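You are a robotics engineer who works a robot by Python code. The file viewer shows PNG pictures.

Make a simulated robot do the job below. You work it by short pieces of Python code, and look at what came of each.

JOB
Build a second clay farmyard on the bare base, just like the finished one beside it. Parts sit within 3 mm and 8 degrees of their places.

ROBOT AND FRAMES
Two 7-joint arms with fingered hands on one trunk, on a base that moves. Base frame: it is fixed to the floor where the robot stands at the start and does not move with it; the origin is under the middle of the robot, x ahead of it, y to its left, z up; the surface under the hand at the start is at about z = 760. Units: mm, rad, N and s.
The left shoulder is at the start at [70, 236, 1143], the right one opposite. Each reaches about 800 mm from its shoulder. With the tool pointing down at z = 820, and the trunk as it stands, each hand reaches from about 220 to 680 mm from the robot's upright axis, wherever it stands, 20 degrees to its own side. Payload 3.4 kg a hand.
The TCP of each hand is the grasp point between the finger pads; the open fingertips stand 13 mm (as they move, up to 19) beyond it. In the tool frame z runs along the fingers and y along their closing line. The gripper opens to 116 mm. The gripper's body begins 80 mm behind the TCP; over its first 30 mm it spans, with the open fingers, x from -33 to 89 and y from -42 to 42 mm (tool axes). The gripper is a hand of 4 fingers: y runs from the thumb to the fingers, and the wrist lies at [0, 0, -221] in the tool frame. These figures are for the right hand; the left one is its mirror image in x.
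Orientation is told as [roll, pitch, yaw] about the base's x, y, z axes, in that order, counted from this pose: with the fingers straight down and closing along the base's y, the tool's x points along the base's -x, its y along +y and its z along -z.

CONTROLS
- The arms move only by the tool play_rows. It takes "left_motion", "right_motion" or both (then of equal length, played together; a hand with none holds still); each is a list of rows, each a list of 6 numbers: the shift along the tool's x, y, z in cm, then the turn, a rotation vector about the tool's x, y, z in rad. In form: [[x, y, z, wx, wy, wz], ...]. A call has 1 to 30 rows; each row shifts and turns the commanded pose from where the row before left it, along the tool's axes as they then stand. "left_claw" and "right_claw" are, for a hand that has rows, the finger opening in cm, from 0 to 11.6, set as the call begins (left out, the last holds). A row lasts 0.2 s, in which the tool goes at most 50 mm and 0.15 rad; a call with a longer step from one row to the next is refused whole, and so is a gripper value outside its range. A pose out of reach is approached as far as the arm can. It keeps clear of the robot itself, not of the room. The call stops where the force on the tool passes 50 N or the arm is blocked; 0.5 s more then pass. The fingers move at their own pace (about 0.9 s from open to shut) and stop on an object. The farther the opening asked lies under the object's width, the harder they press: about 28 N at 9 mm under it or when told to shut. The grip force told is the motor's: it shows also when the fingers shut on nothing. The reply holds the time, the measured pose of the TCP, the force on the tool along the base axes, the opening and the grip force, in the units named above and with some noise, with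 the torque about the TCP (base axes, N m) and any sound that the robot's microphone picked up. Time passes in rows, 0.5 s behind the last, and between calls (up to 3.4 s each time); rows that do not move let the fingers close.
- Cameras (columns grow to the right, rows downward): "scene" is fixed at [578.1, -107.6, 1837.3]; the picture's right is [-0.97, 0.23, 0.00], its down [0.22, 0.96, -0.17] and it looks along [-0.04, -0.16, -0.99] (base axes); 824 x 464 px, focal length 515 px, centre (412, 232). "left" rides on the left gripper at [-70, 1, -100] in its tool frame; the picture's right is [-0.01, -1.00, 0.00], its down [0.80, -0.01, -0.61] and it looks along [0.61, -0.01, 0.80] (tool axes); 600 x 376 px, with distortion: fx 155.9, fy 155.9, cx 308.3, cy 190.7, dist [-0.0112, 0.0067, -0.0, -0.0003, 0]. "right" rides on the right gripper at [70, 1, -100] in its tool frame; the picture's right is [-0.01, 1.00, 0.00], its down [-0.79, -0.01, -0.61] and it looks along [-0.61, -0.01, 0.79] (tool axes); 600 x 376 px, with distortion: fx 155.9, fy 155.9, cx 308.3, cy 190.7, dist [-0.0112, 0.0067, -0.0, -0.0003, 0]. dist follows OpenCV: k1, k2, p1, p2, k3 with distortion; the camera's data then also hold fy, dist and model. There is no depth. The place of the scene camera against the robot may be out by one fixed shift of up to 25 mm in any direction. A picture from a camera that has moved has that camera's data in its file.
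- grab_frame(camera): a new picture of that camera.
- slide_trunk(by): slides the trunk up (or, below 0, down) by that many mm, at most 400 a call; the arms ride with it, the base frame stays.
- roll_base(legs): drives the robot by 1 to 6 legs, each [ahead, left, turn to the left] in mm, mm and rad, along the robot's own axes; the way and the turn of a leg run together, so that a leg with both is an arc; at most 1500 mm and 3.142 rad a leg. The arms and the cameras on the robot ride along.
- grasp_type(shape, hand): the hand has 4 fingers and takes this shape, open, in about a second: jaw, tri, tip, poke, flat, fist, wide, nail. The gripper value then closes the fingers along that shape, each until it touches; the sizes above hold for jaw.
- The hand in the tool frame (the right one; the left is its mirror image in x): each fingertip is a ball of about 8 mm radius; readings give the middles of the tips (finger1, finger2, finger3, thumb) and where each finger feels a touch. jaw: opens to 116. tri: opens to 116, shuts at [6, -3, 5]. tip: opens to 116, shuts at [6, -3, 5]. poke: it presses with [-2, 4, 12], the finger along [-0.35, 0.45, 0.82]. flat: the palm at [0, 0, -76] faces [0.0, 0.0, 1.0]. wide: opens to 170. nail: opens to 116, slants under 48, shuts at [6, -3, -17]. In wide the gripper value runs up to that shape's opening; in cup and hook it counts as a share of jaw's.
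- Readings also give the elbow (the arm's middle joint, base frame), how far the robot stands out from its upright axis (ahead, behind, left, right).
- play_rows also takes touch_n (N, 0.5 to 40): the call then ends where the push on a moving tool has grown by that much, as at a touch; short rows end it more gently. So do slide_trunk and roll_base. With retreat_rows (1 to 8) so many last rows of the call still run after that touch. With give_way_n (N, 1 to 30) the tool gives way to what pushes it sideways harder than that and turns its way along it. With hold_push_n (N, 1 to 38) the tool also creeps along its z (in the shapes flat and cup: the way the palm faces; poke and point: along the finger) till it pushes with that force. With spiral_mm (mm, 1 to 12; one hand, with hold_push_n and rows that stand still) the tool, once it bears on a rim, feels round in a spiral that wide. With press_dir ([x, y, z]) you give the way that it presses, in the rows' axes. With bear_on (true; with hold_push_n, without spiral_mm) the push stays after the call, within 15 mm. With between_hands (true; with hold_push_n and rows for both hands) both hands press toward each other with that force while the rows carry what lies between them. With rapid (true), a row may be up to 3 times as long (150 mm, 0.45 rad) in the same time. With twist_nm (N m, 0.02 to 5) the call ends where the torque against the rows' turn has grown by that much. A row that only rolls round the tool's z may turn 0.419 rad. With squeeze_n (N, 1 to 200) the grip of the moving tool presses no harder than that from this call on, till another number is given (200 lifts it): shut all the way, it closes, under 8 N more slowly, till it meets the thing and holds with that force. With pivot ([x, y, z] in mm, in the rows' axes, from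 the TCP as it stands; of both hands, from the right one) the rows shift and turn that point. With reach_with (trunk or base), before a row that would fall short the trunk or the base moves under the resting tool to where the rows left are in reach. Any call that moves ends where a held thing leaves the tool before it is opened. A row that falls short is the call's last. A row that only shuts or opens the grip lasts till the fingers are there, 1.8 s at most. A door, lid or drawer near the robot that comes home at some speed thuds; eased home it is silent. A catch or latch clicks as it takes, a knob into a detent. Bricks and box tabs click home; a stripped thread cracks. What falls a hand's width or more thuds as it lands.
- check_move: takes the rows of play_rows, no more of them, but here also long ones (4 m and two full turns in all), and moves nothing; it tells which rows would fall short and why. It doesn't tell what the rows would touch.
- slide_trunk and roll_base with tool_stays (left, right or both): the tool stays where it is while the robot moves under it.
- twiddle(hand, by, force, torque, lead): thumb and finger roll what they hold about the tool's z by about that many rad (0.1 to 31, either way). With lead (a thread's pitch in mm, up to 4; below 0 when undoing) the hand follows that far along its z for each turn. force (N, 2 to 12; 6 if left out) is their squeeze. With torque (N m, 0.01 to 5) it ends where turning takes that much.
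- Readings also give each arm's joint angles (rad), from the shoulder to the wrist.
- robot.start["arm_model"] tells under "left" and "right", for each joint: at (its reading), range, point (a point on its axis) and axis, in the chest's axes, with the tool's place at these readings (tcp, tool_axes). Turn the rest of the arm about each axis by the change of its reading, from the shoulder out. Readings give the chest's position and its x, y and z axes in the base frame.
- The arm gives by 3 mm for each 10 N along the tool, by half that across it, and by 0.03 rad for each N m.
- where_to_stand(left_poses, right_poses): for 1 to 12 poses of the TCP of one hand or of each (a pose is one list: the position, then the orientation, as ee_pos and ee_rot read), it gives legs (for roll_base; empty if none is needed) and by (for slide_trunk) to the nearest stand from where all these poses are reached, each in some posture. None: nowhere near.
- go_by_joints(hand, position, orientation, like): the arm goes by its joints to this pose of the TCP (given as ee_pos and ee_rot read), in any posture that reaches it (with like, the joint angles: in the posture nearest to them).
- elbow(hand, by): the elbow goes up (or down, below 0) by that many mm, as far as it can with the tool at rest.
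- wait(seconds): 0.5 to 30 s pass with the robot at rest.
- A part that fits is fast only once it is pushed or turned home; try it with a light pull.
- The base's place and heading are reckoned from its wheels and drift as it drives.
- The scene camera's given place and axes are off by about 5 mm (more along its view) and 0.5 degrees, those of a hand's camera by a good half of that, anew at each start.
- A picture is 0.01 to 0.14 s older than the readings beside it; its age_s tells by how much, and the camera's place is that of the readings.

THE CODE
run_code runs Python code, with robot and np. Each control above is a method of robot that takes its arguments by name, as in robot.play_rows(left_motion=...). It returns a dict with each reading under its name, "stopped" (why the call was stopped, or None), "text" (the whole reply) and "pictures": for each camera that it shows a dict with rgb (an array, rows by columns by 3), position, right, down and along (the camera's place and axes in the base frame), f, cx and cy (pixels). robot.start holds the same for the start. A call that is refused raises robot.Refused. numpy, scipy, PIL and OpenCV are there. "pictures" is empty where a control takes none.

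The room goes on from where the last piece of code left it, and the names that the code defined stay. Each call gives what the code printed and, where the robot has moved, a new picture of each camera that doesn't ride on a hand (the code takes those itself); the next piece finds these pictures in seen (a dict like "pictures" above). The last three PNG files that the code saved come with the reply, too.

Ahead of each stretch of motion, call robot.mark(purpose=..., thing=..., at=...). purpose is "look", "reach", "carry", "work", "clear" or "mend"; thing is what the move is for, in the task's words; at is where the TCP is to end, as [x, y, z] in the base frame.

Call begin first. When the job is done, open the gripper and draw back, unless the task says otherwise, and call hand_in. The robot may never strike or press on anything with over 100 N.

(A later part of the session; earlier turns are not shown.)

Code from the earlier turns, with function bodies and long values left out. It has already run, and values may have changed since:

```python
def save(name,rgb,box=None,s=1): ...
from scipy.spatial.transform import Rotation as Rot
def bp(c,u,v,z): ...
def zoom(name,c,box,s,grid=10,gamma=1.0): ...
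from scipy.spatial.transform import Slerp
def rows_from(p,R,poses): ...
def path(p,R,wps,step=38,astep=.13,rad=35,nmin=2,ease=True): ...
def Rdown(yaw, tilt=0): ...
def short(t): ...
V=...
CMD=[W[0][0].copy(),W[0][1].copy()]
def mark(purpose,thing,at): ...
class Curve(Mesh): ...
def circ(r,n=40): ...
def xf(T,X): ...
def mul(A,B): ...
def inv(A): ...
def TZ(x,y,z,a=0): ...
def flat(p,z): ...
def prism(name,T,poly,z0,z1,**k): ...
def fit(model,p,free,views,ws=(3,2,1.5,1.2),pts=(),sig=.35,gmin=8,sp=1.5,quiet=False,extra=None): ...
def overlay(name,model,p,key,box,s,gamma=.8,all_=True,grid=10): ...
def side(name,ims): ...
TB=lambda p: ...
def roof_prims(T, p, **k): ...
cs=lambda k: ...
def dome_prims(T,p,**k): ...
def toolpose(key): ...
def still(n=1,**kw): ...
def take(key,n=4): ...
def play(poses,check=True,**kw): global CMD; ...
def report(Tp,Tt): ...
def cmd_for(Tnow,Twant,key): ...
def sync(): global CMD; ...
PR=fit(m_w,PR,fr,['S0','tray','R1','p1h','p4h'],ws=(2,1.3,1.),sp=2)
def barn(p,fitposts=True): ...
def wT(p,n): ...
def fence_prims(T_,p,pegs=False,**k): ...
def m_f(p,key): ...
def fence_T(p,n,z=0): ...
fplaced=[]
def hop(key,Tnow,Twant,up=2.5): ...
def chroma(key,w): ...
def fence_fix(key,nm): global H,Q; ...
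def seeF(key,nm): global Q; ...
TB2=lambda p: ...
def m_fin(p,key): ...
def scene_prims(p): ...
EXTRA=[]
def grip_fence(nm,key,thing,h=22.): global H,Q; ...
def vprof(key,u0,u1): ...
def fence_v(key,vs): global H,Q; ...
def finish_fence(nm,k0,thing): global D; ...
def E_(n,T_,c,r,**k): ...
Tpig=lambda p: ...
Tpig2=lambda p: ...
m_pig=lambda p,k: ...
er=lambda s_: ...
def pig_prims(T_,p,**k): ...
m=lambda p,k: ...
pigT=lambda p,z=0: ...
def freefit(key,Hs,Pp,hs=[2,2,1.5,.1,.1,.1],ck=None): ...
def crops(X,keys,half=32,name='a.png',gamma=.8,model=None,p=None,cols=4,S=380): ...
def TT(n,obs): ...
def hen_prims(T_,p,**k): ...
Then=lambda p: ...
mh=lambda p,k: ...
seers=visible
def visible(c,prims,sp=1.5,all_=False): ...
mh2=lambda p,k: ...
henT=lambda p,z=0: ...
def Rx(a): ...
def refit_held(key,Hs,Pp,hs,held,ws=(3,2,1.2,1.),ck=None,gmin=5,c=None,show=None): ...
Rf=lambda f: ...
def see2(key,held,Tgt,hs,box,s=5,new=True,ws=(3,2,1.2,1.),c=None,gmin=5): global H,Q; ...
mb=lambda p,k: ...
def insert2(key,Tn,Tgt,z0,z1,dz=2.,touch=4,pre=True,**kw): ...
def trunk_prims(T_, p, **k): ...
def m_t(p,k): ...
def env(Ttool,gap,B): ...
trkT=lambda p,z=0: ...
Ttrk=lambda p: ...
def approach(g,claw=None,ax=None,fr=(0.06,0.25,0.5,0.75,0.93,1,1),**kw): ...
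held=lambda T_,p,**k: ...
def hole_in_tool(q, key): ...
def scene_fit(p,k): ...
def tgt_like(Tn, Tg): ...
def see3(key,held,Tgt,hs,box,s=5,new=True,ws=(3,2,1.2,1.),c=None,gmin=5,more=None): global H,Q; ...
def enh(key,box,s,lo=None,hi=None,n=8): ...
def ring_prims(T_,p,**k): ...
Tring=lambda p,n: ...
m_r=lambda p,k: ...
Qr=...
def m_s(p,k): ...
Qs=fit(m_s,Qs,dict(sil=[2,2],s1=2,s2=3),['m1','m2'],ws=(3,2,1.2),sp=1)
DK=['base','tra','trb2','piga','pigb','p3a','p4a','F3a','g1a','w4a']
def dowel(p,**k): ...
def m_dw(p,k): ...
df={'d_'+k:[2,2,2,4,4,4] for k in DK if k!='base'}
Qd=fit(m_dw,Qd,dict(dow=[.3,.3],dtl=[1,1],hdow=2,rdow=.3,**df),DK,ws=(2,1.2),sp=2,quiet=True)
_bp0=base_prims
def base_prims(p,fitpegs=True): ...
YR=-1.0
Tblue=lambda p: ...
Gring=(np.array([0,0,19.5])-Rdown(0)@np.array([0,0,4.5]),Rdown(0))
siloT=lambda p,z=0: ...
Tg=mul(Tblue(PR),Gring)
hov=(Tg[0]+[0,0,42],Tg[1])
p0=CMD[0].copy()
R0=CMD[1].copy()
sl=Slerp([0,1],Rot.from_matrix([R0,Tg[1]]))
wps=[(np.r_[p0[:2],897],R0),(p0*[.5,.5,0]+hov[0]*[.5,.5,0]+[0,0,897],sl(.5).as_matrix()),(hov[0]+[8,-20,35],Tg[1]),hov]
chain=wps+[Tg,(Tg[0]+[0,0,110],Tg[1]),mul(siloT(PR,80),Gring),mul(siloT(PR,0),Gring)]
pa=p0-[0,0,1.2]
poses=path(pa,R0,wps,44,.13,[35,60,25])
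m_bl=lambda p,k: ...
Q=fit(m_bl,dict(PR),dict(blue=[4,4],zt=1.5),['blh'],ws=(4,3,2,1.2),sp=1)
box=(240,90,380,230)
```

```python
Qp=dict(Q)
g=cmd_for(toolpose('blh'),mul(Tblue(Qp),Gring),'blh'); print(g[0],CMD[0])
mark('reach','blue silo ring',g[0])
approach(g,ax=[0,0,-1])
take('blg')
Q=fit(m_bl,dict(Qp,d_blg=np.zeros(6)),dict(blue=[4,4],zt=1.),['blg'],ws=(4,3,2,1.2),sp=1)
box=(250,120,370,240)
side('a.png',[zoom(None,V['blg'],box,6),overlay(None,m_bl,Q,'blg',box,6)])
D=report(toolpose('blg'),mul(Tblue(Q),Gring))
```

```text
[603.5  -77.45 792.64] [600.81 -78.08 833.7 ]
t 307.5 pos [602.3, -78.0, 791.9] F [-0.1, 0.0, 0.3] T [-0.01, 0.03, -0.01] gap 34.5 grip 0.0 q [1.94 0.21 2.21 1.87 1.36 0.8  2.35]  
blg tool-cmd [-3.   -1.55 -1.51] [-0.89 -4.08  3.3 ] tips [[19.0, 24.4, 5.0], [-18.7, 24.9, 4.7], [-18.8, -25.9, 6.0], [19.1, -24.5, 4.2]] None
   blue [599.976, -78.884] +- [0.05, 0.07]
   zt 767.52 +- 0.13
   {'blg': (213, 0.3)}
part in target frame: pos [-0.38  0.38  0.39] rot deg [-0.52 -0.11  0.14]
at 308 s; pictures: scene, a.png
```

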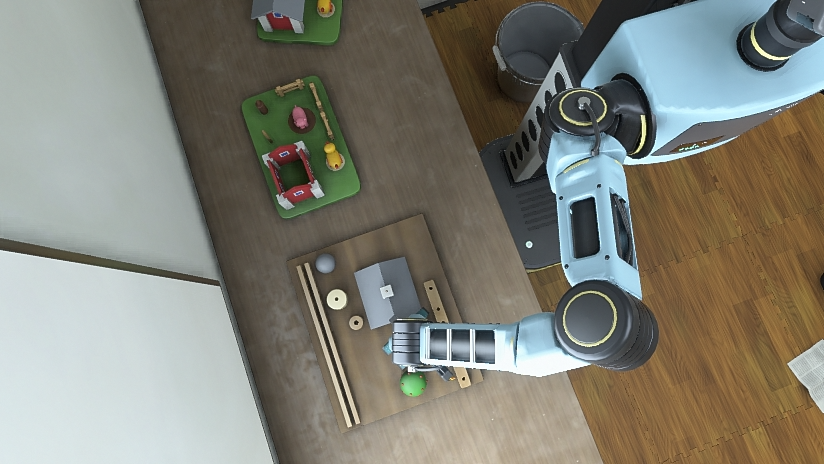

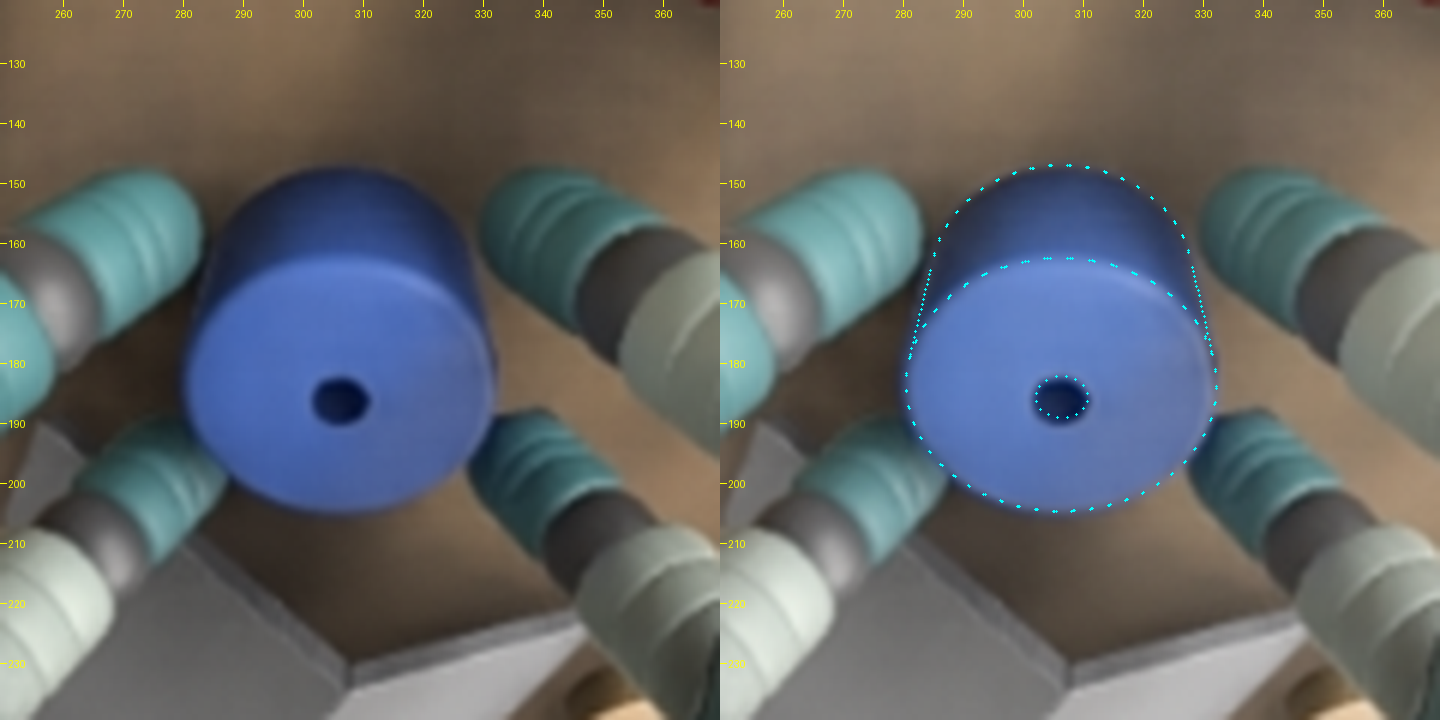

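```python
r=still(5,right_claw=0,squeeze_n=8)
take('blc')
held=lambda T_,p,**k:ring_prims(T_,p,**k)
H=mul(inv(toolpose('blc')),Tblue(Q))
H=refit_held('blc',H,Q,[1.5,1.5,.5,.02,.02,.001],held,c=np.array([0,0,4.5]))
print(H[0]); assert sum(t is not None for t in r['right_touch'])>=3 and r['right_grip_force']>4
def carry_silo(thing,zseat):
    Tt=mul(siloT(PR,73),inv(H)); gT=(Tt[0]+[0.5,1.,.5],Tt[1])
    p0=CMD[0].copy(); R0=CMD[1].copy(); sl=Slerp([0,1],Rot.from_matrix([R0,gT[1]]))
    ztop=862+14+H[0][2]
    wps=[(p0+[0,0,max(45,842+H[0][2]-p0[2])],R0),(p0*[.5,.5,0]+gT[0]*[.5,.5,0]+[0,0,ztop],sl(.55).as_matrix()),(np.r_[gT[0][:2],ztop+2],gT[1]),gT]
    poses=path(p0,R0,wps,42,.13,[30,60,18]); print([p[0].round().tolist() for p in poses])
    mark('carry',thing,mul(siloT(PR,zseat),inv(H))[0])
    return play(poses+[poses[-1]])
carry_silo('blue silo ring',0)
D=see3('bla',held,siloT,[1,1,.5,.03,.03,.001],(240,80,380,220),c=np.array([0,0,4.5]))
overlay('b.png',see3.sf,Q,'bla',(100,0,520,280),3,gamma=.7)
```

```text
t 309.1 pos [602.6, -77.9, 791.4] F [0.07, -0.06, 0.06] T [-0.02, 0.02, 0.03] gap 22.7 grip 5.3 q [1.94 0.21 2.21 1.86 1.36 0.8  2.35]  
blc tool-cmd [-2.69 -1.55 -2.  ] [-0.93 -4.23  3.29] tips [[19.2, 16.8, 4.2], [-18.8, 16.8, 4.0], [-19.2, -18.2, 3.6], [18.8, -18.2, 3.3]] [[14.3, 12.8, 4.6], [-13.8, 12.7, 2.9], [-14.3, -13.7, 4.2], [14.0, -14.1, 3.9]]
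   hh [-0.389, 0.363, -0.307, 0.004, -0.02, -0.0] +- [0.09, 0.05, 0.13, 0.01, 0.0, 0.0]
   {'blc': (172, 0.21)}
[-0.17 -0.57 22.8 ]
[[604.0, -77.0, 813.0], [605.0, -81.0, 854.0], [620.0, -114.0, 870.0], [636.0, -152.0, 876.0], [653.0, -189.0, 881.0], [669.0, -227.0, 887.0], [686.0, -264.0, 892.0], [703.0, -302.0, 896.0], [719.0, -339.0, 899.0], [736.0, -377.0, 899.0], [753.0, -415.0, 900.0], [769.0, -452.0, 900.0], [786.0, -490.0, 900.0], [803.0, -528.0, 901.0], [808.0, -541.0, 882.0], [808.0, -541.0, 870.0]]
t 312.9 pos [809.7, -541.8, 868.9] F [-0.5, -1.0, 0.0] T [-0.02, -0.03, 0.02] gap 22.2 grip 8.2 q [2.31 1.62 0.98 0.92 1.52 1.45 2.1 ]  
bla tool-cmd [ 0.09 -1.84 -0.72] [-4.12  1.09  8.25] tips [[19.2, 16.0, 4.2], [-18.6, 15.6, 3.6], [-19.6, -16.5, 4.1], [18.8, -18.2, 3.3]] [[15.2, 12.1, 4.0], [-15.8, 12.5, 3.9], [-13.8, -14.8, 3.5], [14.6, -13.7, 4.0]]
   B [768.737, -448.622, 773.272, 0.156] +- [0.0283, 0.0208, 0.0462, 0.0003]
   {'bla': (1339, 0.45)}
   hh [0.397, -0.244, -1.28, 0.006, 0.002, 0.0] +- [0.09, 0.06, 0.15, 0.01, 0.0, 0.0]
   {'bla': (166, 0.22)}
part in target frame: pos [ 0.36 -0.22 74.1 ] rot deg [-0.45 -0.12  0.45]
at 313 s; pictures: scene, a.png, b.png
```

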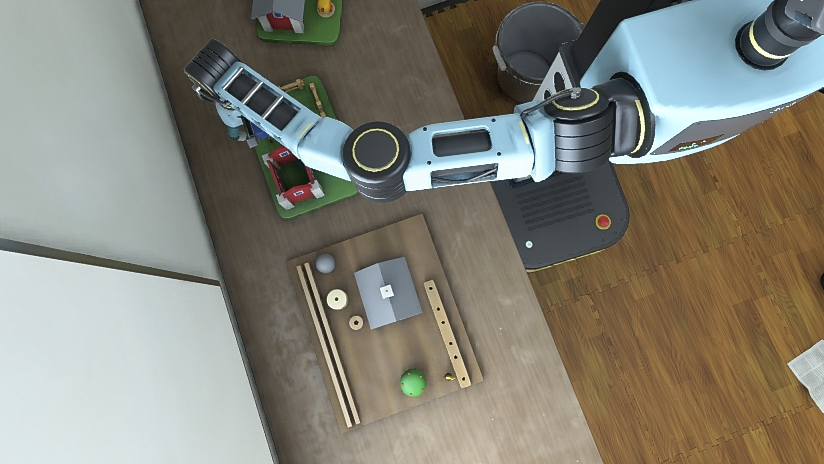

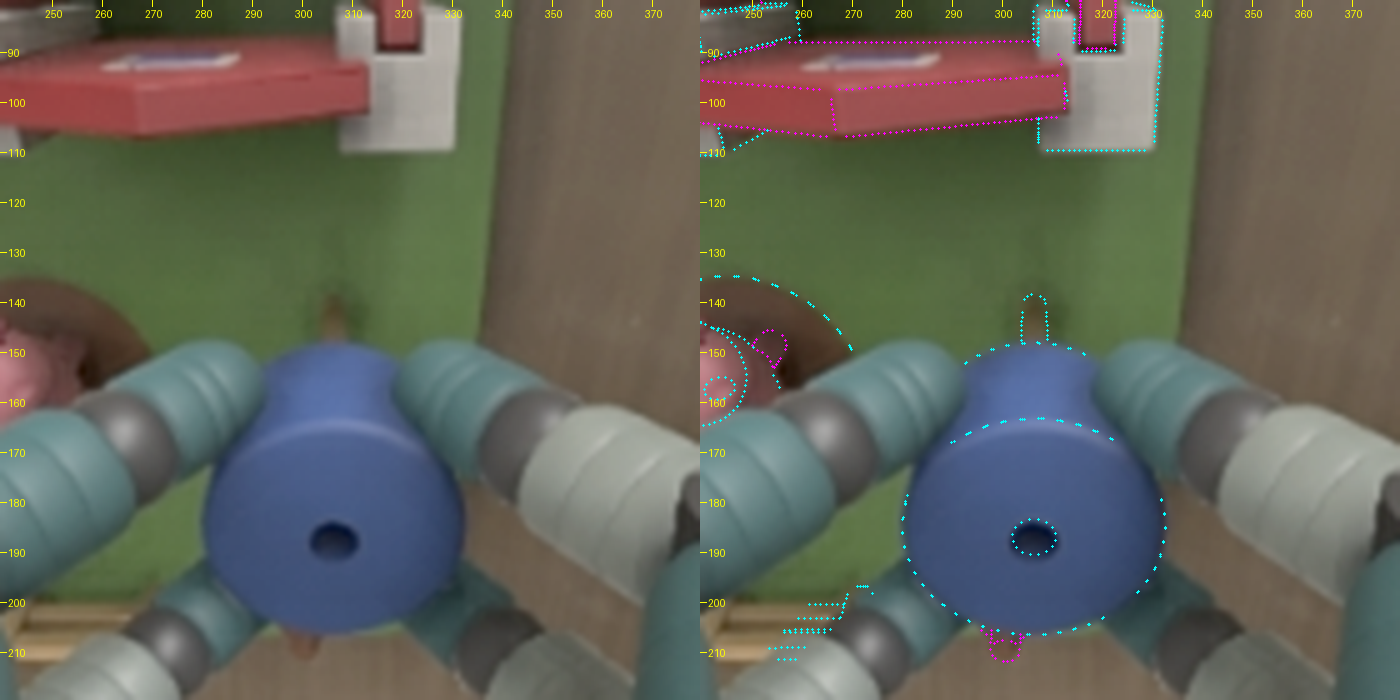

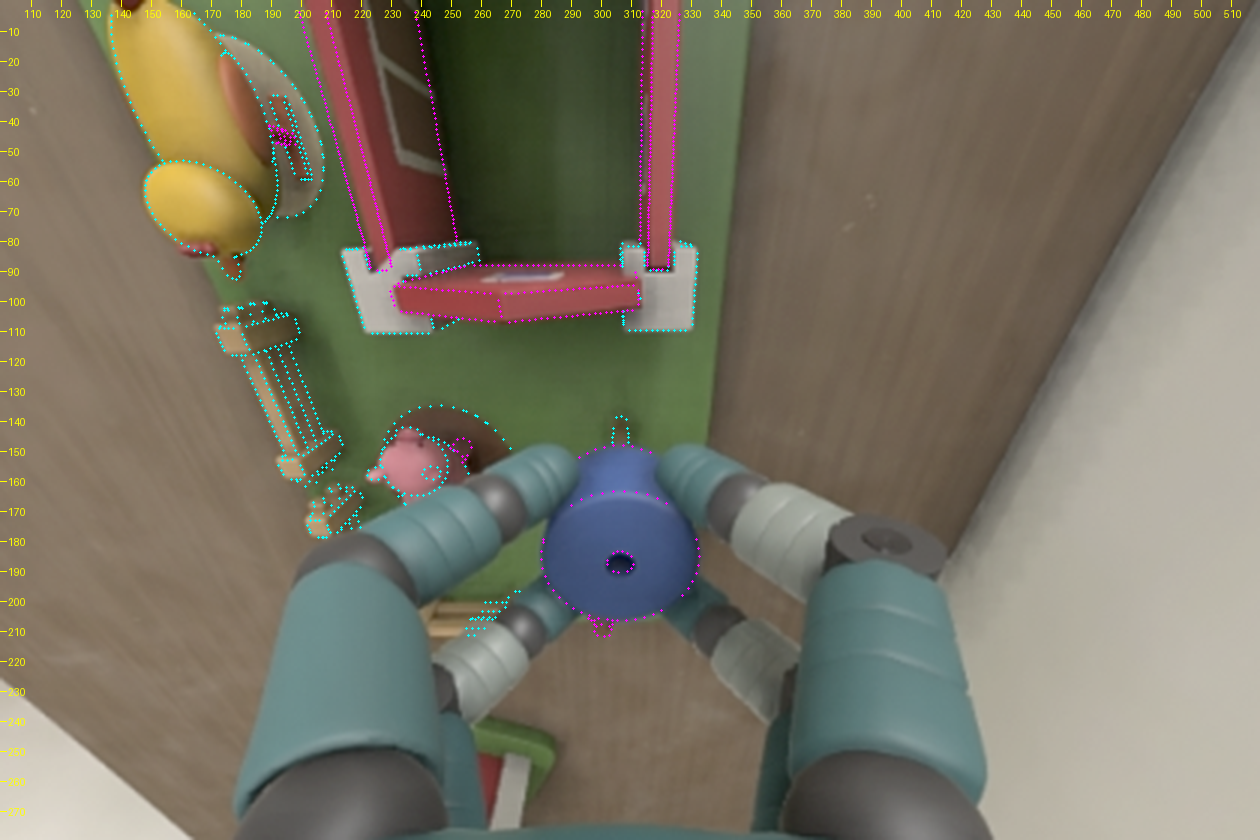

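```python
def thread(key,zseat,touch=5,over=2.5):
    Tn=mul(toolpose(key),H); g=cmd_for(Tn,tgt_like(Tn,siloT(Q,70)),key)
    zs=[70,70,68,66,64,62]+list(np.arange(58,zseat+5,-5.))+[zseat+3,zseat+1,zseat-.7,zseat-over]
    r=play([(g[0]+[0,0,z-70],g[1]) for z in zs],touch_n=touch)
    if r['stopped']: CMD[1]=g[1].copy(); sync()
    return r
r=thread('bla',0)
D=see3('blb',held,siloT,[1,1,.5,.03,.03,.001],(240,80,380,220),c=np.array([0,0,4.5]))
```

```text
t 318.0 pos [809.4, -539.7, 793.9] F [0.4, -0.5, 2.3] T [-0.03, 0.01, -0.02] gap 22.2 grip 8.1 q [2.4  1.72 1.06 0.81 1.46 1.27 2.15] STOPPED stopped in row 21 (right hand): the force on the tool changed by as much as was asked; the commanded pose now lies on the row's line, as far along as the tool got {'stopped in row 21 (right hand)': "the force on the tool changed by as much as was asked; the commanded pose now lies on the row's line, as far along as the tool got"}
   sync [-0.52  0.42  2.29]
blb tool-cmd [-0.88 -1.45 -1.9 ] [-3.25 -0.45  8.11] tips [[19.2, 16.0, 4.2], [-18.6, 15.6, 3.6], [-19.6, -16.5, 4.1], [18.7, -16.7, 4.3]] [[14.8, 12.7, 3.9], [-15.0, 13.2, 4.0], [-15.2, -13.0, 4.7], [15.3, -13.8, 4.1]]
   B [767.598, -448.509, 772.281, 0.155] +- [0.0151, 0.0091, 0.015, 0.0002]
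   {'blb': (1552, 0.54)}
   hh [0.042, 0.173, -0.459, 0.026, -0.005, 0.0] +- [0.19, 0.09, 0.23, 0.01, 0.01, 0.0]
   {'blb': (138, 0.35)}
part in target frame: pos [-0.71 -0.46  0.08] rot deg [-1.41 -0.28  0.48]
at 318 s; pictures: scene, a.png
```

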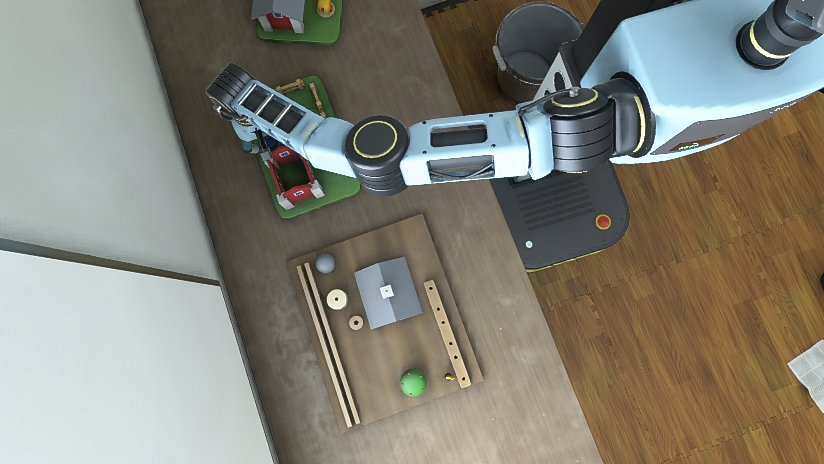

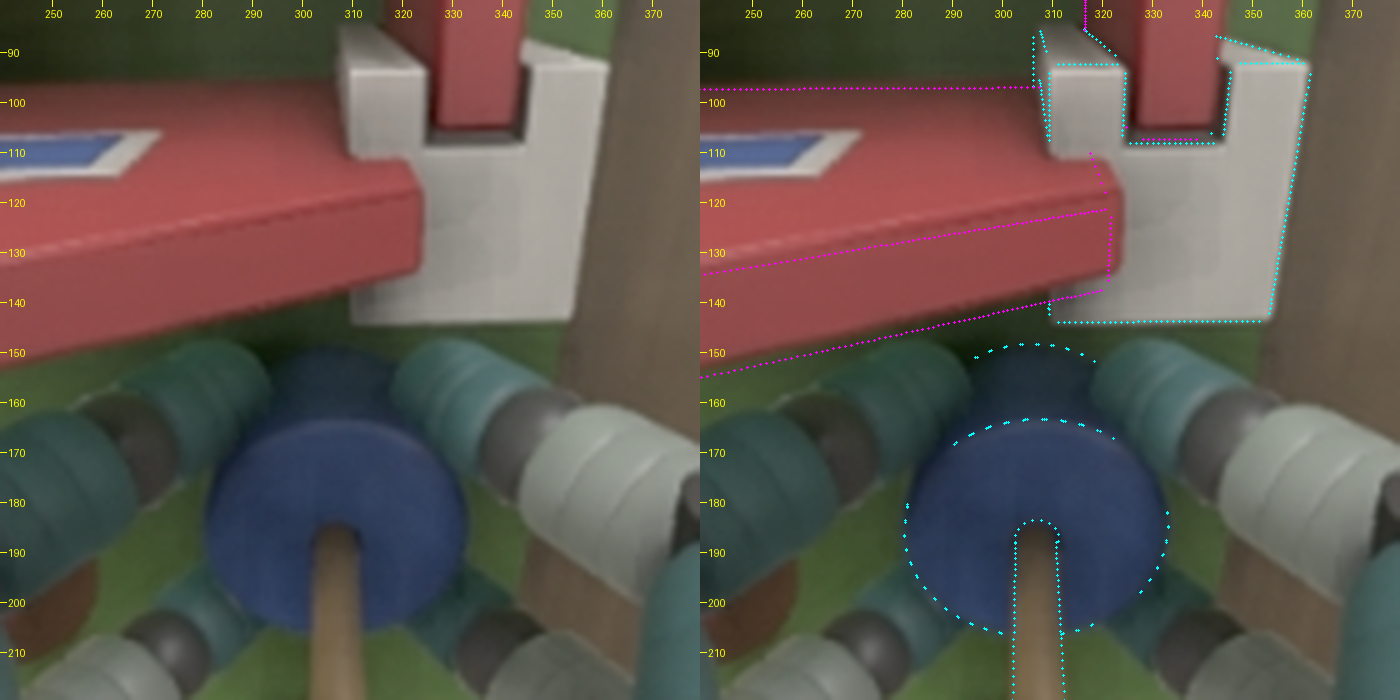

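```python
EXTRA.append(lambda p:ring_prims(siloT(p),p,fit=False))
Tcream=lambda p:TZ(p['cream'][0],p['cream'][1],p['zt'],-1.42)
def go_next(thing_old,thing,Tg,claw,up=42,ztop=897,side_=(0,-20,32),nopen=2,rad=(35,25)):
    hov=(Tg[0]+[0,0,up],Tg[1]); p0=CMD[0].copy(); R0=CMD[1].copy()
    wps=[(np.r_[p0[:2],ztop],R0),(np.r_[hov[0][:2]+np.array(side_[:2]),max(hov[0][2]+side_[2],ztop-20)],Tg[1]),hov]
    poses=path(p0,R0,wps,44,.13,list(rad)); print([p[0].round().tolist() for p in poses])
    t=short(robot.check_move(right_motion=rows_from(p0,R0,wps+[Tg]))['text']); assert 'every row is in reach' in t,t
    mark('clear',thing_old,wps[0][0]); still(nopen,right_claw=claw)
    mark('reach',thing,Tg[0]); return play(poses+[poses[-1]])
go_next('blue silo ring','cream silo ring',mul(Tcream(PR),Gring),3.4,ztop=905)
take('crh')
m_cr=lambda p,k:ring_prims(Tcream(p),p)
Q=fit(m_cr,dict(PR),dict(cream=[4,4],zt=1.5),['crh'],ws=(4,3,2,1.2),sp=1)
box=(240,90,380,230)
side('a.png',[zoom(None,V['crh'],box,5),overlay(None,m_cr,Q,'crh',box,5)])
save('b.png',V['crh']['rgb'],None,2)
```

```text
[[808.0, -540.0, 817.0], [808.0, -540.0, 860.0], [805.0, -528.0, 898.0], [796.0, -487.0, 902.0], [787.0, -445.0, 899.0], [777.0, -404.0, 897.0], [768.0, -362.0, 894.0], [759.0, -320.0, 892.0], [749.0, -278.0, 889.0], [740.0, -237.0, 887.0], [733.0, -199.0, 871.0], [733.0, -188.0, 846.0], [733.0, -184.0, 834.0]]
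t 319.6 pos [809.5, -539.6, 793.6] F [0.17, -0.15, 0.63] T [0.01, -0.04, 0.01] gap 34.0 grip 0.0 q [2.4  1.72 1.06 0.81 1.46 1.27 2.14]  
t 322.8 pos [732.6, -183.4, 833.1] F [0.5, -0.7, 0.3] T [-0.01, 0.01, 0.03] gap 33.0 grip 0.1 q [2.02 0.64 1.95 1.59 1.15 0.95 2.61]  
crh tool-cmd [-1.22 -0.51 -1.45] [-4.62 -2.96  2.43] tips [[18.7, 25.6, 4.0], [-19.2, 25.4, 3.2], [-19.0, -24.7, 5.4], [18.4, -24.6, 5.6]] None
   cream [731.662, -182.76] +- [0.04, 0.1]
   zt 768.926 +- 0.22
   {'crh': (172, 0.25)}
at 323 s; pictures: scene, a.png, b.png
```

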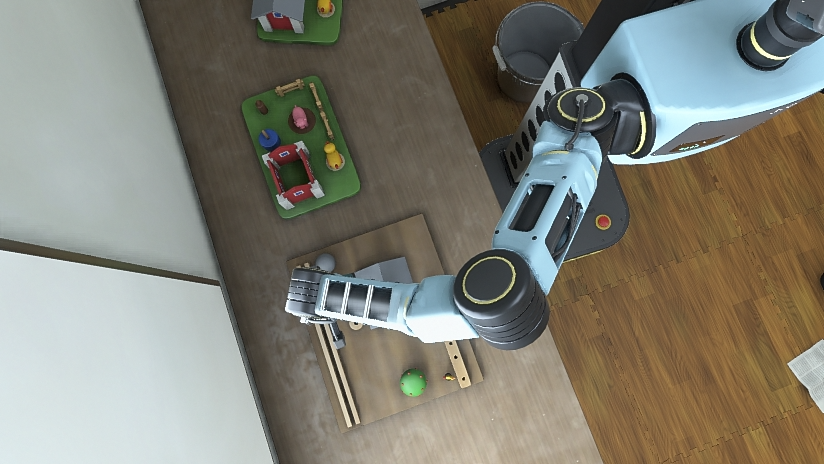

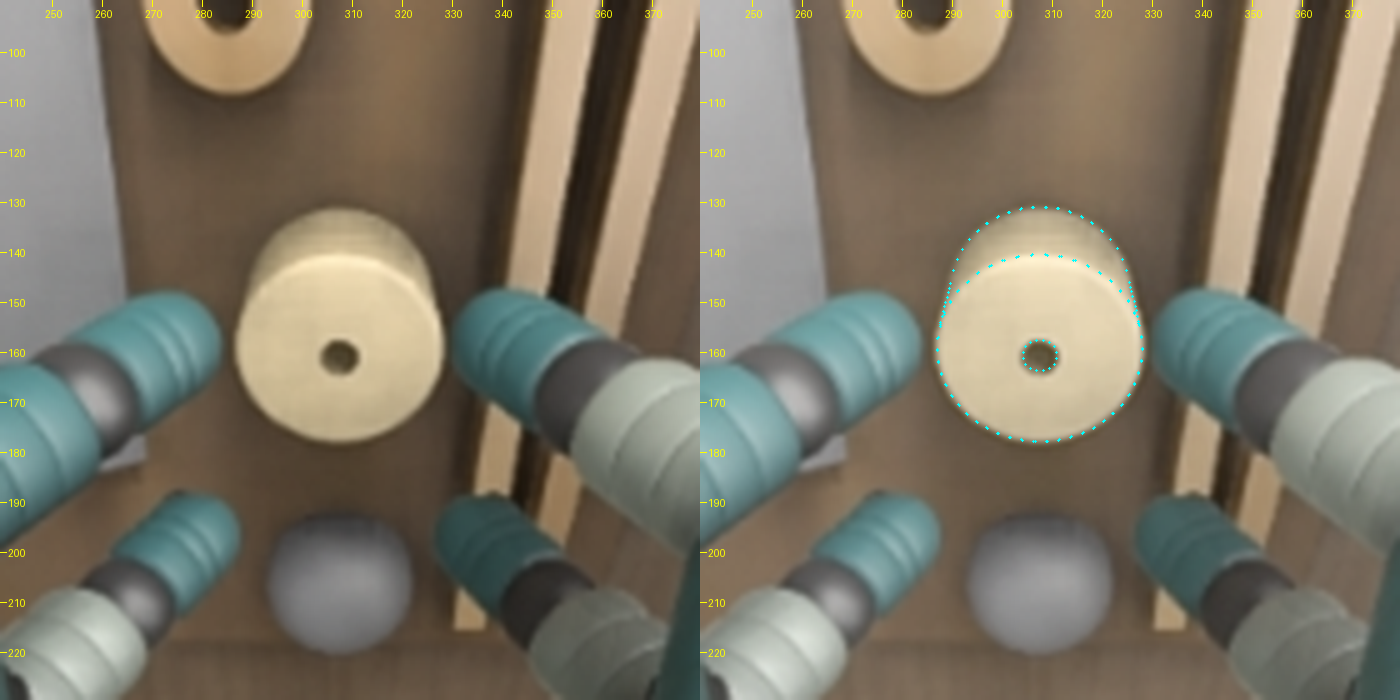

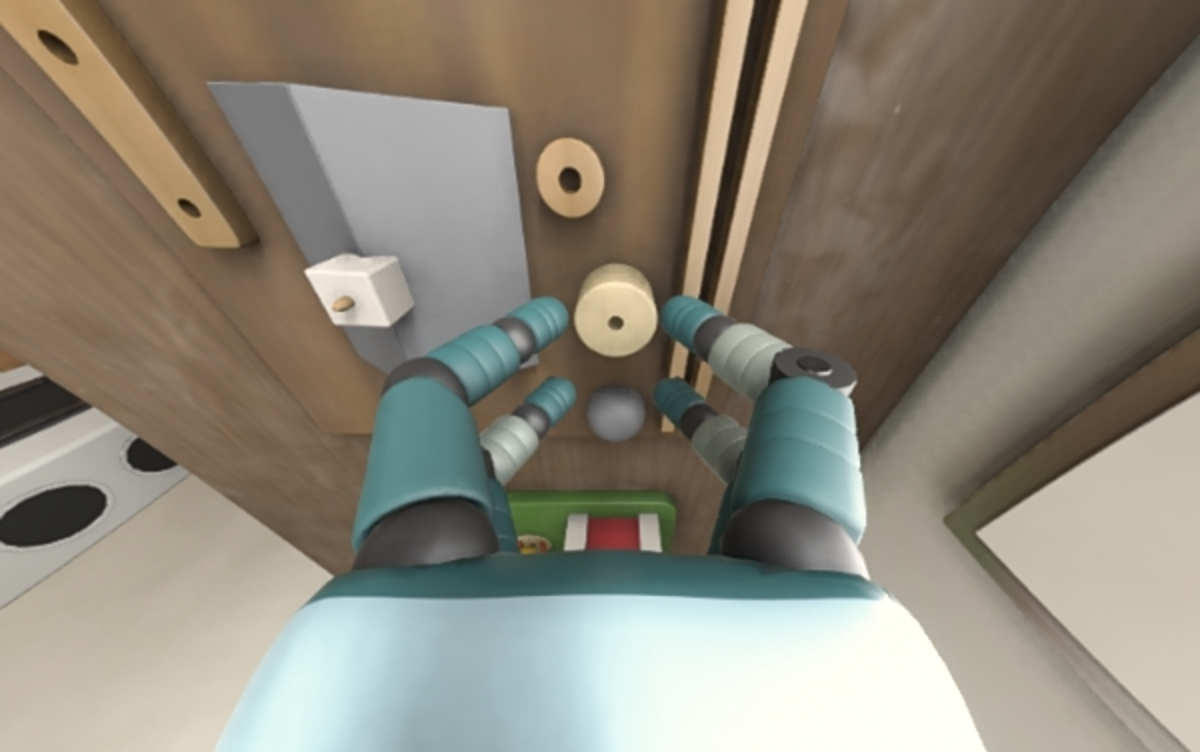

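```python
Qp=fit(m_cr,dict(PR),dict(cream=[4,4],zt=.3,ringr=.5),['crh'],ws=(4,3,2,1.2),sp=1)
g=cmd_for(toolpose('crh'),mul(Tcream(Qp),Gring),'crh'); print(g[0],CMD[0])
mark('reach','cream silo ring',g[0])
approach(g,ax=[0,0,-1])
take('crg')
Q=fit(m_cr,dict(Qp,d_crg=np.zeros(6)),dict(cream=[4,4],zt=.5,ringr=.3),['crg'],ws=(4,3,2,1.2),sp=1)
D=report(toolpose('crg'),mul(Tcream(Q),Gring)); assert np.abs(D[0]).max()<2.5
g=(CMD[0]-CMD[1]@(D[0]*[1,1,0]*.8),CMD[1].copy())
r=play([g]*5,check=False,right_claw=0,squeeze_n=8)
take('crc')
H=mul(inv(toolpose('crc')),Tcream(Q))
H=refit_held('crc',H,Q,[1.5,1.5,.5,.02,.02,.001],held,c=np.array([0,0,4.5]))
print(H[0]); assert sum(t is not None for t in r['right_touch'])>=3 and r['right_grip_force']>4
carry_silo('cream silo ring',28.7)
D=see3('cra',held,siloT,[1,1,.5,.03,.03,.001],(240,80,380,220),c=np.array([0,0,4.5]))
```

```text
cream [731.76, -183.456] +- [0.05, 0.15]
   zt 767.527 +- 0.3
   ringr 19.938 +- 0.06
   {'crh': (173, 0.23)}
[ 732.98 -182.95  792.98] [ 732.81 -183.68  833.7 ]
t 324.3 pos [733.3, -182.8, 791.1] F [-0.4, 1.1, -0.4] T [-0.01, 0.0, -0.01] gap 33.0 grip 0.1 q [1.94 0.71 2.06 1.54 1.18 0.88 2.6 ]  
crg tool-cmd [-0.57 -1.44 -2.22] [-5.22 -4.07  4.96] tips [[18.7, 25.6, 4.0], [-19.2, 25.4, 3.2], [-19.0, -24.7, 5.4], [18.4, -24.6, 5.6]] None
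   cream [732.403, -185.311] +- [0.05, 0.29]
   zt 765.741 +- 0.41
   ringr 20.295 +- 0.09
   {'crg': (219, 0.23)}
part in target frame: pos [ 0.91  0.15 -1.01] rot deg [-0.06 -0.04 -0.14]
t 325.9 pos [733.2, -183.6, 790.8] F [0.19, -0.25, -0.15] T [0.01, 0.0, 0.0] gap 18.7 grip 5.7 q [1.94 0.71 2.06 1.54 1.18 0.88 2.6 ]  
crc tool-cmd [-2.04 -1.31 -1.99] [-4.21 -4.2   3.6 ] tips [[18.6, 17.9, 5.3], [-18.9, 19.1, 4.4], [-19.2, -16.5, 5.0], [18.5, -16.0, 4.5]] [[14.7, 13.6, 4.6], [-14.1, 14.6, 4.7], [-13.6, -13.4, 5.6], [13.6, -12.1, 3.7]]
   hh [-1.031, -0.412, -0.288, -0.009, -0.016, -0.0] +- [0.09, 0.04, 0.14, 0.01, 0.0, 0.0]
   {'crc': (145, 0.15)}
[-1.89  1.14 24.93]
[[733.0, -184.0, 813.0], [733.0, -186.0, 852.0], [740.0, -217.0, 873.0], [748.0, -255.0, 881.0], [756.0, -294.0, 888.0], [764.0, -332.0, 895.0], [772.0, -371.0, 899.0], [780.0, -410.0, 901.0], [788.0, -449.0, 902.0], [796.0, -488.0, 902.0], [804.0, -527.0, 903.0], [807.0, -539.0, 884.0], [807.0, -539.0, 872.0]]
t 329.3 pos [808.1, -537.9, 871.5] F [-1.0, 0.1, -0.6] T [0.01, 0.0, 0.02] gap 18.1 grip 5.4 q [2.31 1.61 0.98 0.91 1.5  1.45 2.12]  
cra tool-cmd [-1.82  0.29 -0.23] [-5.06  1.04  6.2 ] tips [[19.2, 17.8, 4.7], [-18.9, 17.6, 3.8], [-18.4, -15.3, 3.9], [18.5, -15.7, 4.0]] [[15.0, 14.4, 4.4], [-15.4, 13.5, 3.7], [-14.3, -13.1, 3.8], [13.8, -11.6, 4.9]]
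   B [766.053, -447.795, 772.962, 0.154] +- [0.03, 0.02, 0.05, 0.0]
   {'cra': (1263, 0.48)}
   hh [1.732, -0.179, -2.718, -0.007, -0.017, -0.0] +- [0.09, 0.05, 0.14, 0.01, 0.0, 0.0]
   {'cra': (146, 0.16)}
part in target frame: pos [-1.75  1.23 76.39] rot deg [ 0.32 -1.24  0.39]
at 329 s; pictures: scene, a.png
```

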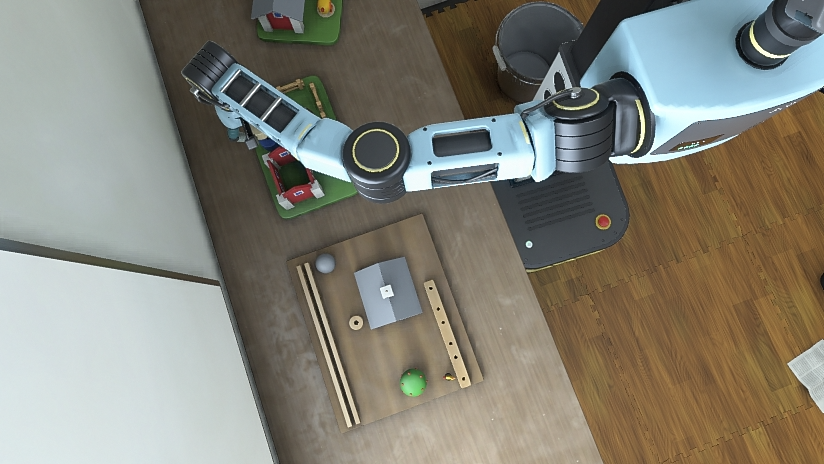

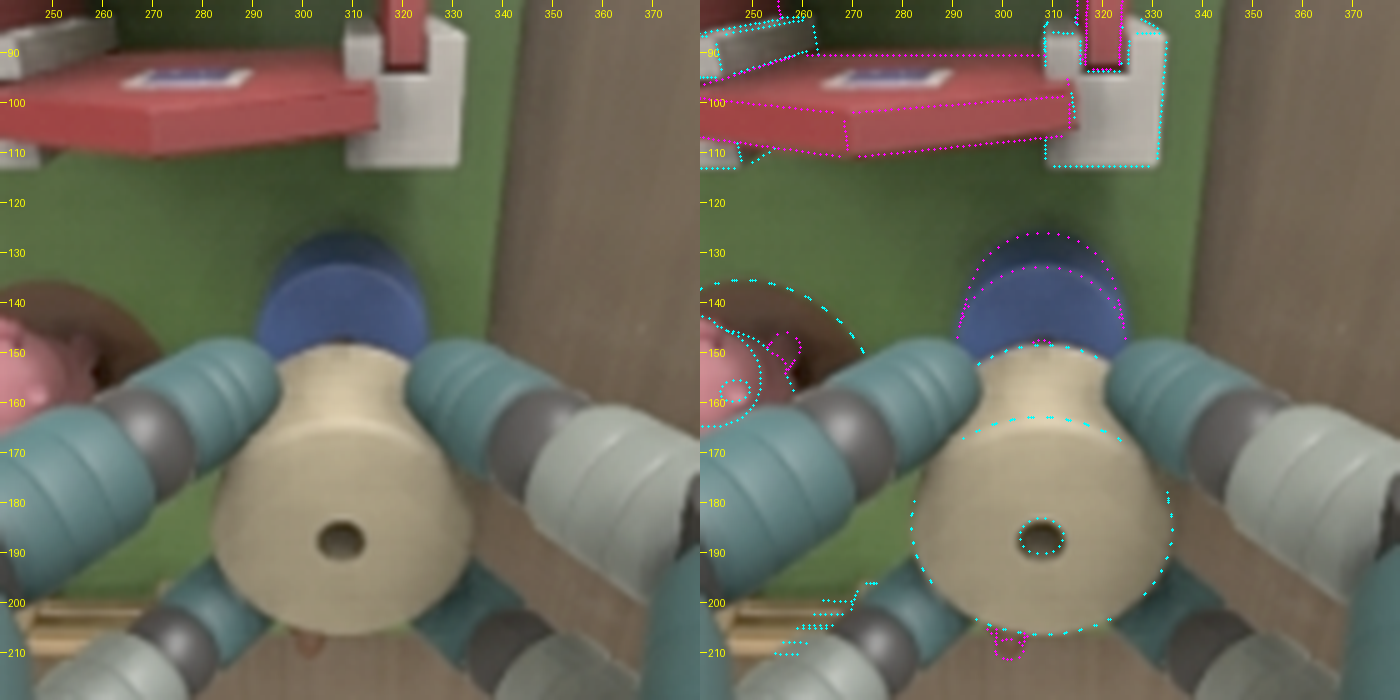

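```python
print(H[0])
r=thread('cra',28.7)
D=see3('crb',held,siloT,[1,1,.5,.03,.03,.001],(240,80,380,220),c=np.array([0,0,4.5]))
```

```text
[-0.5   1.11 22.17]
t 333.1 pos [807.6, -541.0, 822.6] F [0.0, 1.7, 4.7] T [-0.02, -0.04, 0.03] gap 18.9 grip 7.6 q [2.35 1.72 1.01 0.78 1.51 1.38 2.16]  
crb tool-cmd [-1.16 -0.93  0.29] [-5.78 -2.62  5.8 ] tips [[19.2, 17.8, 4.7], [-18.9, 17.6, 3.8], [-18.4, -15.3, 3.9], [18.5, -15.7, 4.0]] [[14.7, 13.5, 3.7], [-15.4, 13.5, 3.1], [-14.2, -12.1, 3.9], [14.3, -11.7, 3.6]]
   B [766.605, -448.266, 772.503, 0.156] +- [0.0202, 0.0134, 0.0239, 0.0002]
   {'crb': (1387, 0.47)}
   hh [-0.151, 0.117, -0.536, 0.021, -0.009, -0.0] +- [0.09, 0.06, 0.14, 0.01, 0.0, 0.0]
   {'crb': (164, 0.24)}
part in target frame: pos [ 1.16 -0.33 27.68] rot deg [-1.01 -0.6   0.32]
at 333 s; pictures: scene, a.png
```

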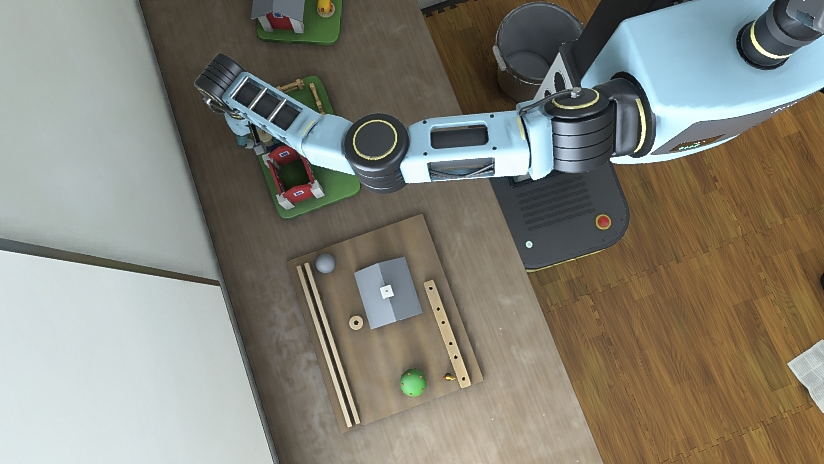

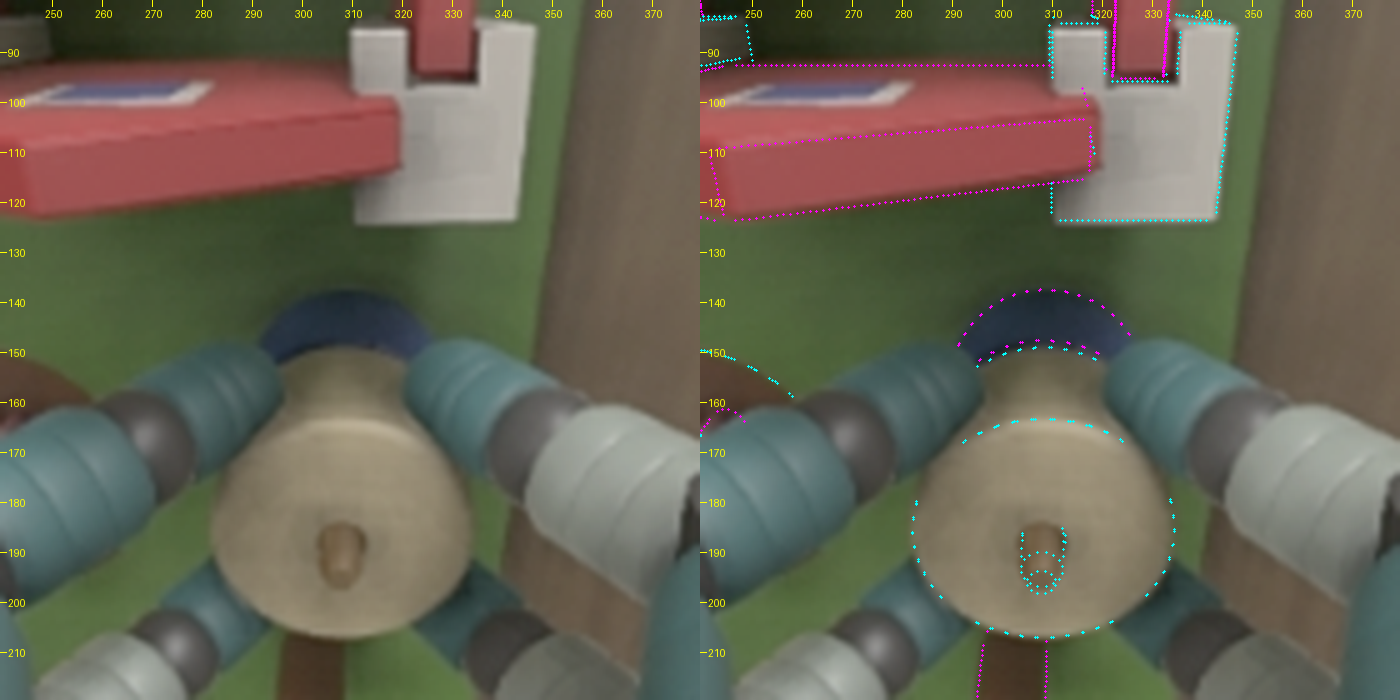

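```python
EXTRA.append(lambda p:ring_prims(siloT(p,28.6),p,fit=False))
c=cs('crh')
for n,(u,v,z) in dict(rail_foot_a=(331.5,150,767.7),rail_top_end=(330.5,215.5,779),rail_top2=(343,100,779),trayedge=(300,219,767.7)).items(): print(n,bp(c,u,v,z))
RK=['crh','crg','trg','blh','blg','pigh','pigg','p1h','R1','tray','g1h','g1g','p2g0']
def m_dm(p,k):
    pr=dome_prims(Tring(p,'dome'),p)+roof_prims(TZ(p['roof'][0],p['roof'][1],p['zt']+p['re'],p['roof'][2]),p)
    pr+=ring_prims(Tring(p,'cream'),p)
    return pr
df={'d_'+k:[1.5,1.5,1.5,3,3,3] for k in RK if k not in('R1','tray')}
Qr=fit(m_dm,dict(PR),dict(dome=[3,3],**df),RK,ws=(4,3),quiet=True,sp=2.5)
Qr=fit(m_dm,Qr,dict(dome=[3,3],dr=1,dh=3,dz=2,**df),RK,ws=(2,1.2),sp=2.5,quiet=True)
print({k:Qr[k] for k in('dome','dr','dh','dz')})
crops([744,-262,780],['crh','crg','blh','blg','pigh','pigg','p1h','g1h'],28,model=m_dm,p=Qr)
crops([744,-262,780],['crh','crg','blh','blg','pigh','pigg','p1h','g1h'],28,name='b.png')
```

```text
rail_foot_a [ 758.23 -180.34  767.7 ]
rail_top_end [ 777.47 -271.74  779.  ]
rail_top2 [ 754.92 -130.09  779.  ]
trayedge [ 736.34 -297.88  767.7 ]
{'dome': array([ 744.01, -262.22]), 'dr': 20.325784916250818, 'dh': 3.091056737615116, 'dz': 22.60881982479372}
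at 333 s; pictures: a.png, b.png
```

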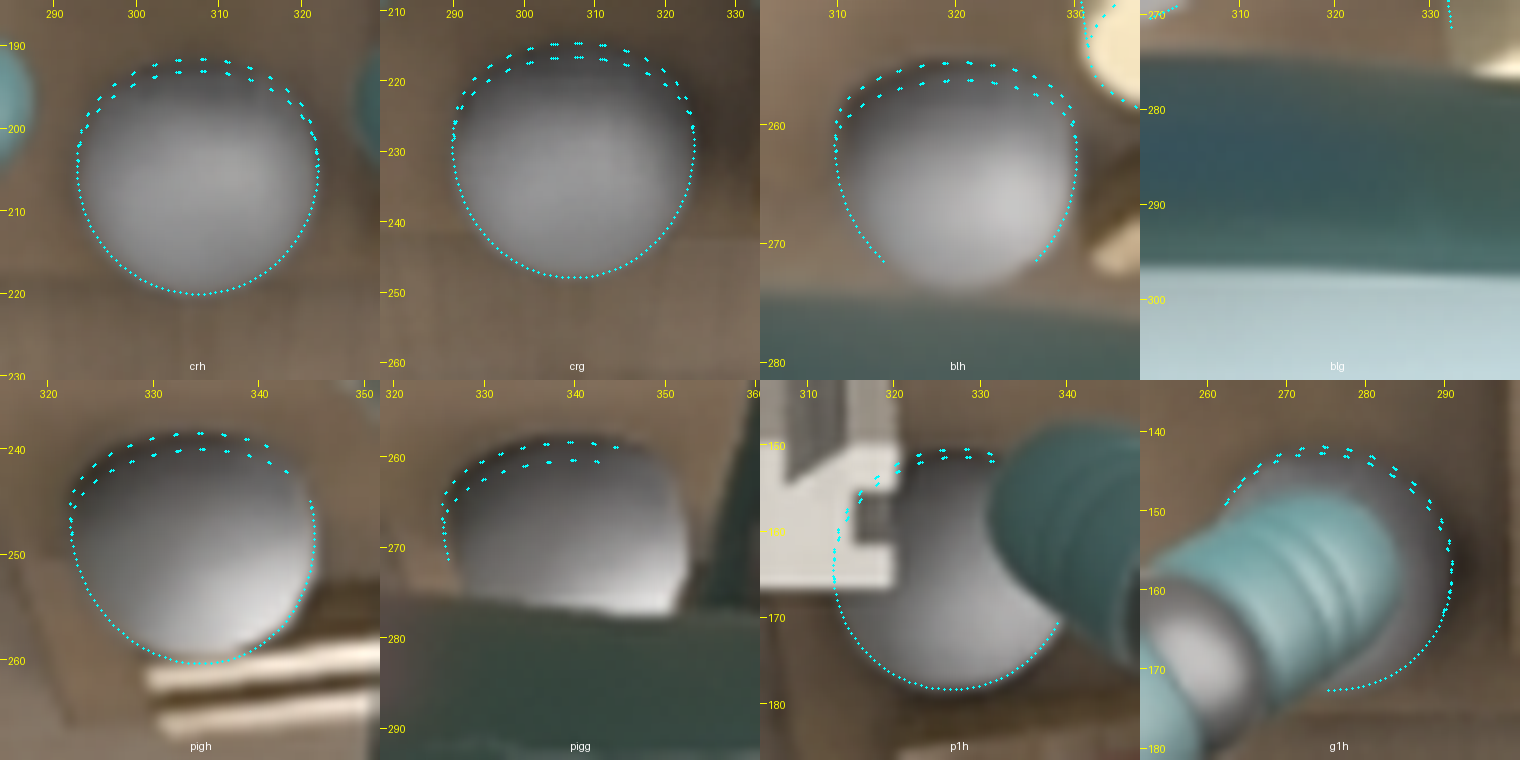

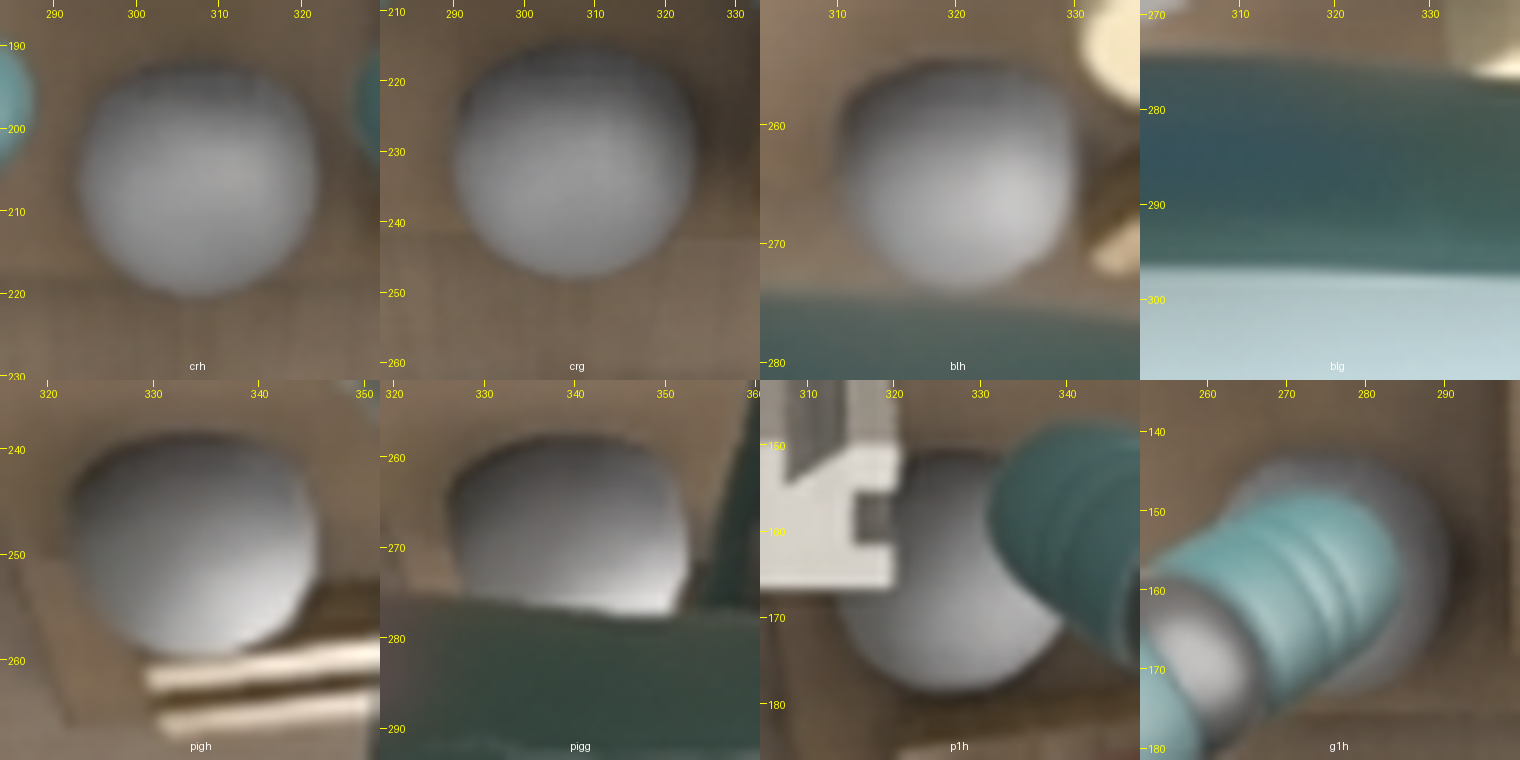

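```python
crops([778,-280,778],['crh','crg','trh','trg','pigh','p1h','g1h','tray'],18,name='a.png')
```

```text
at 333 s; pictures: a.png
```

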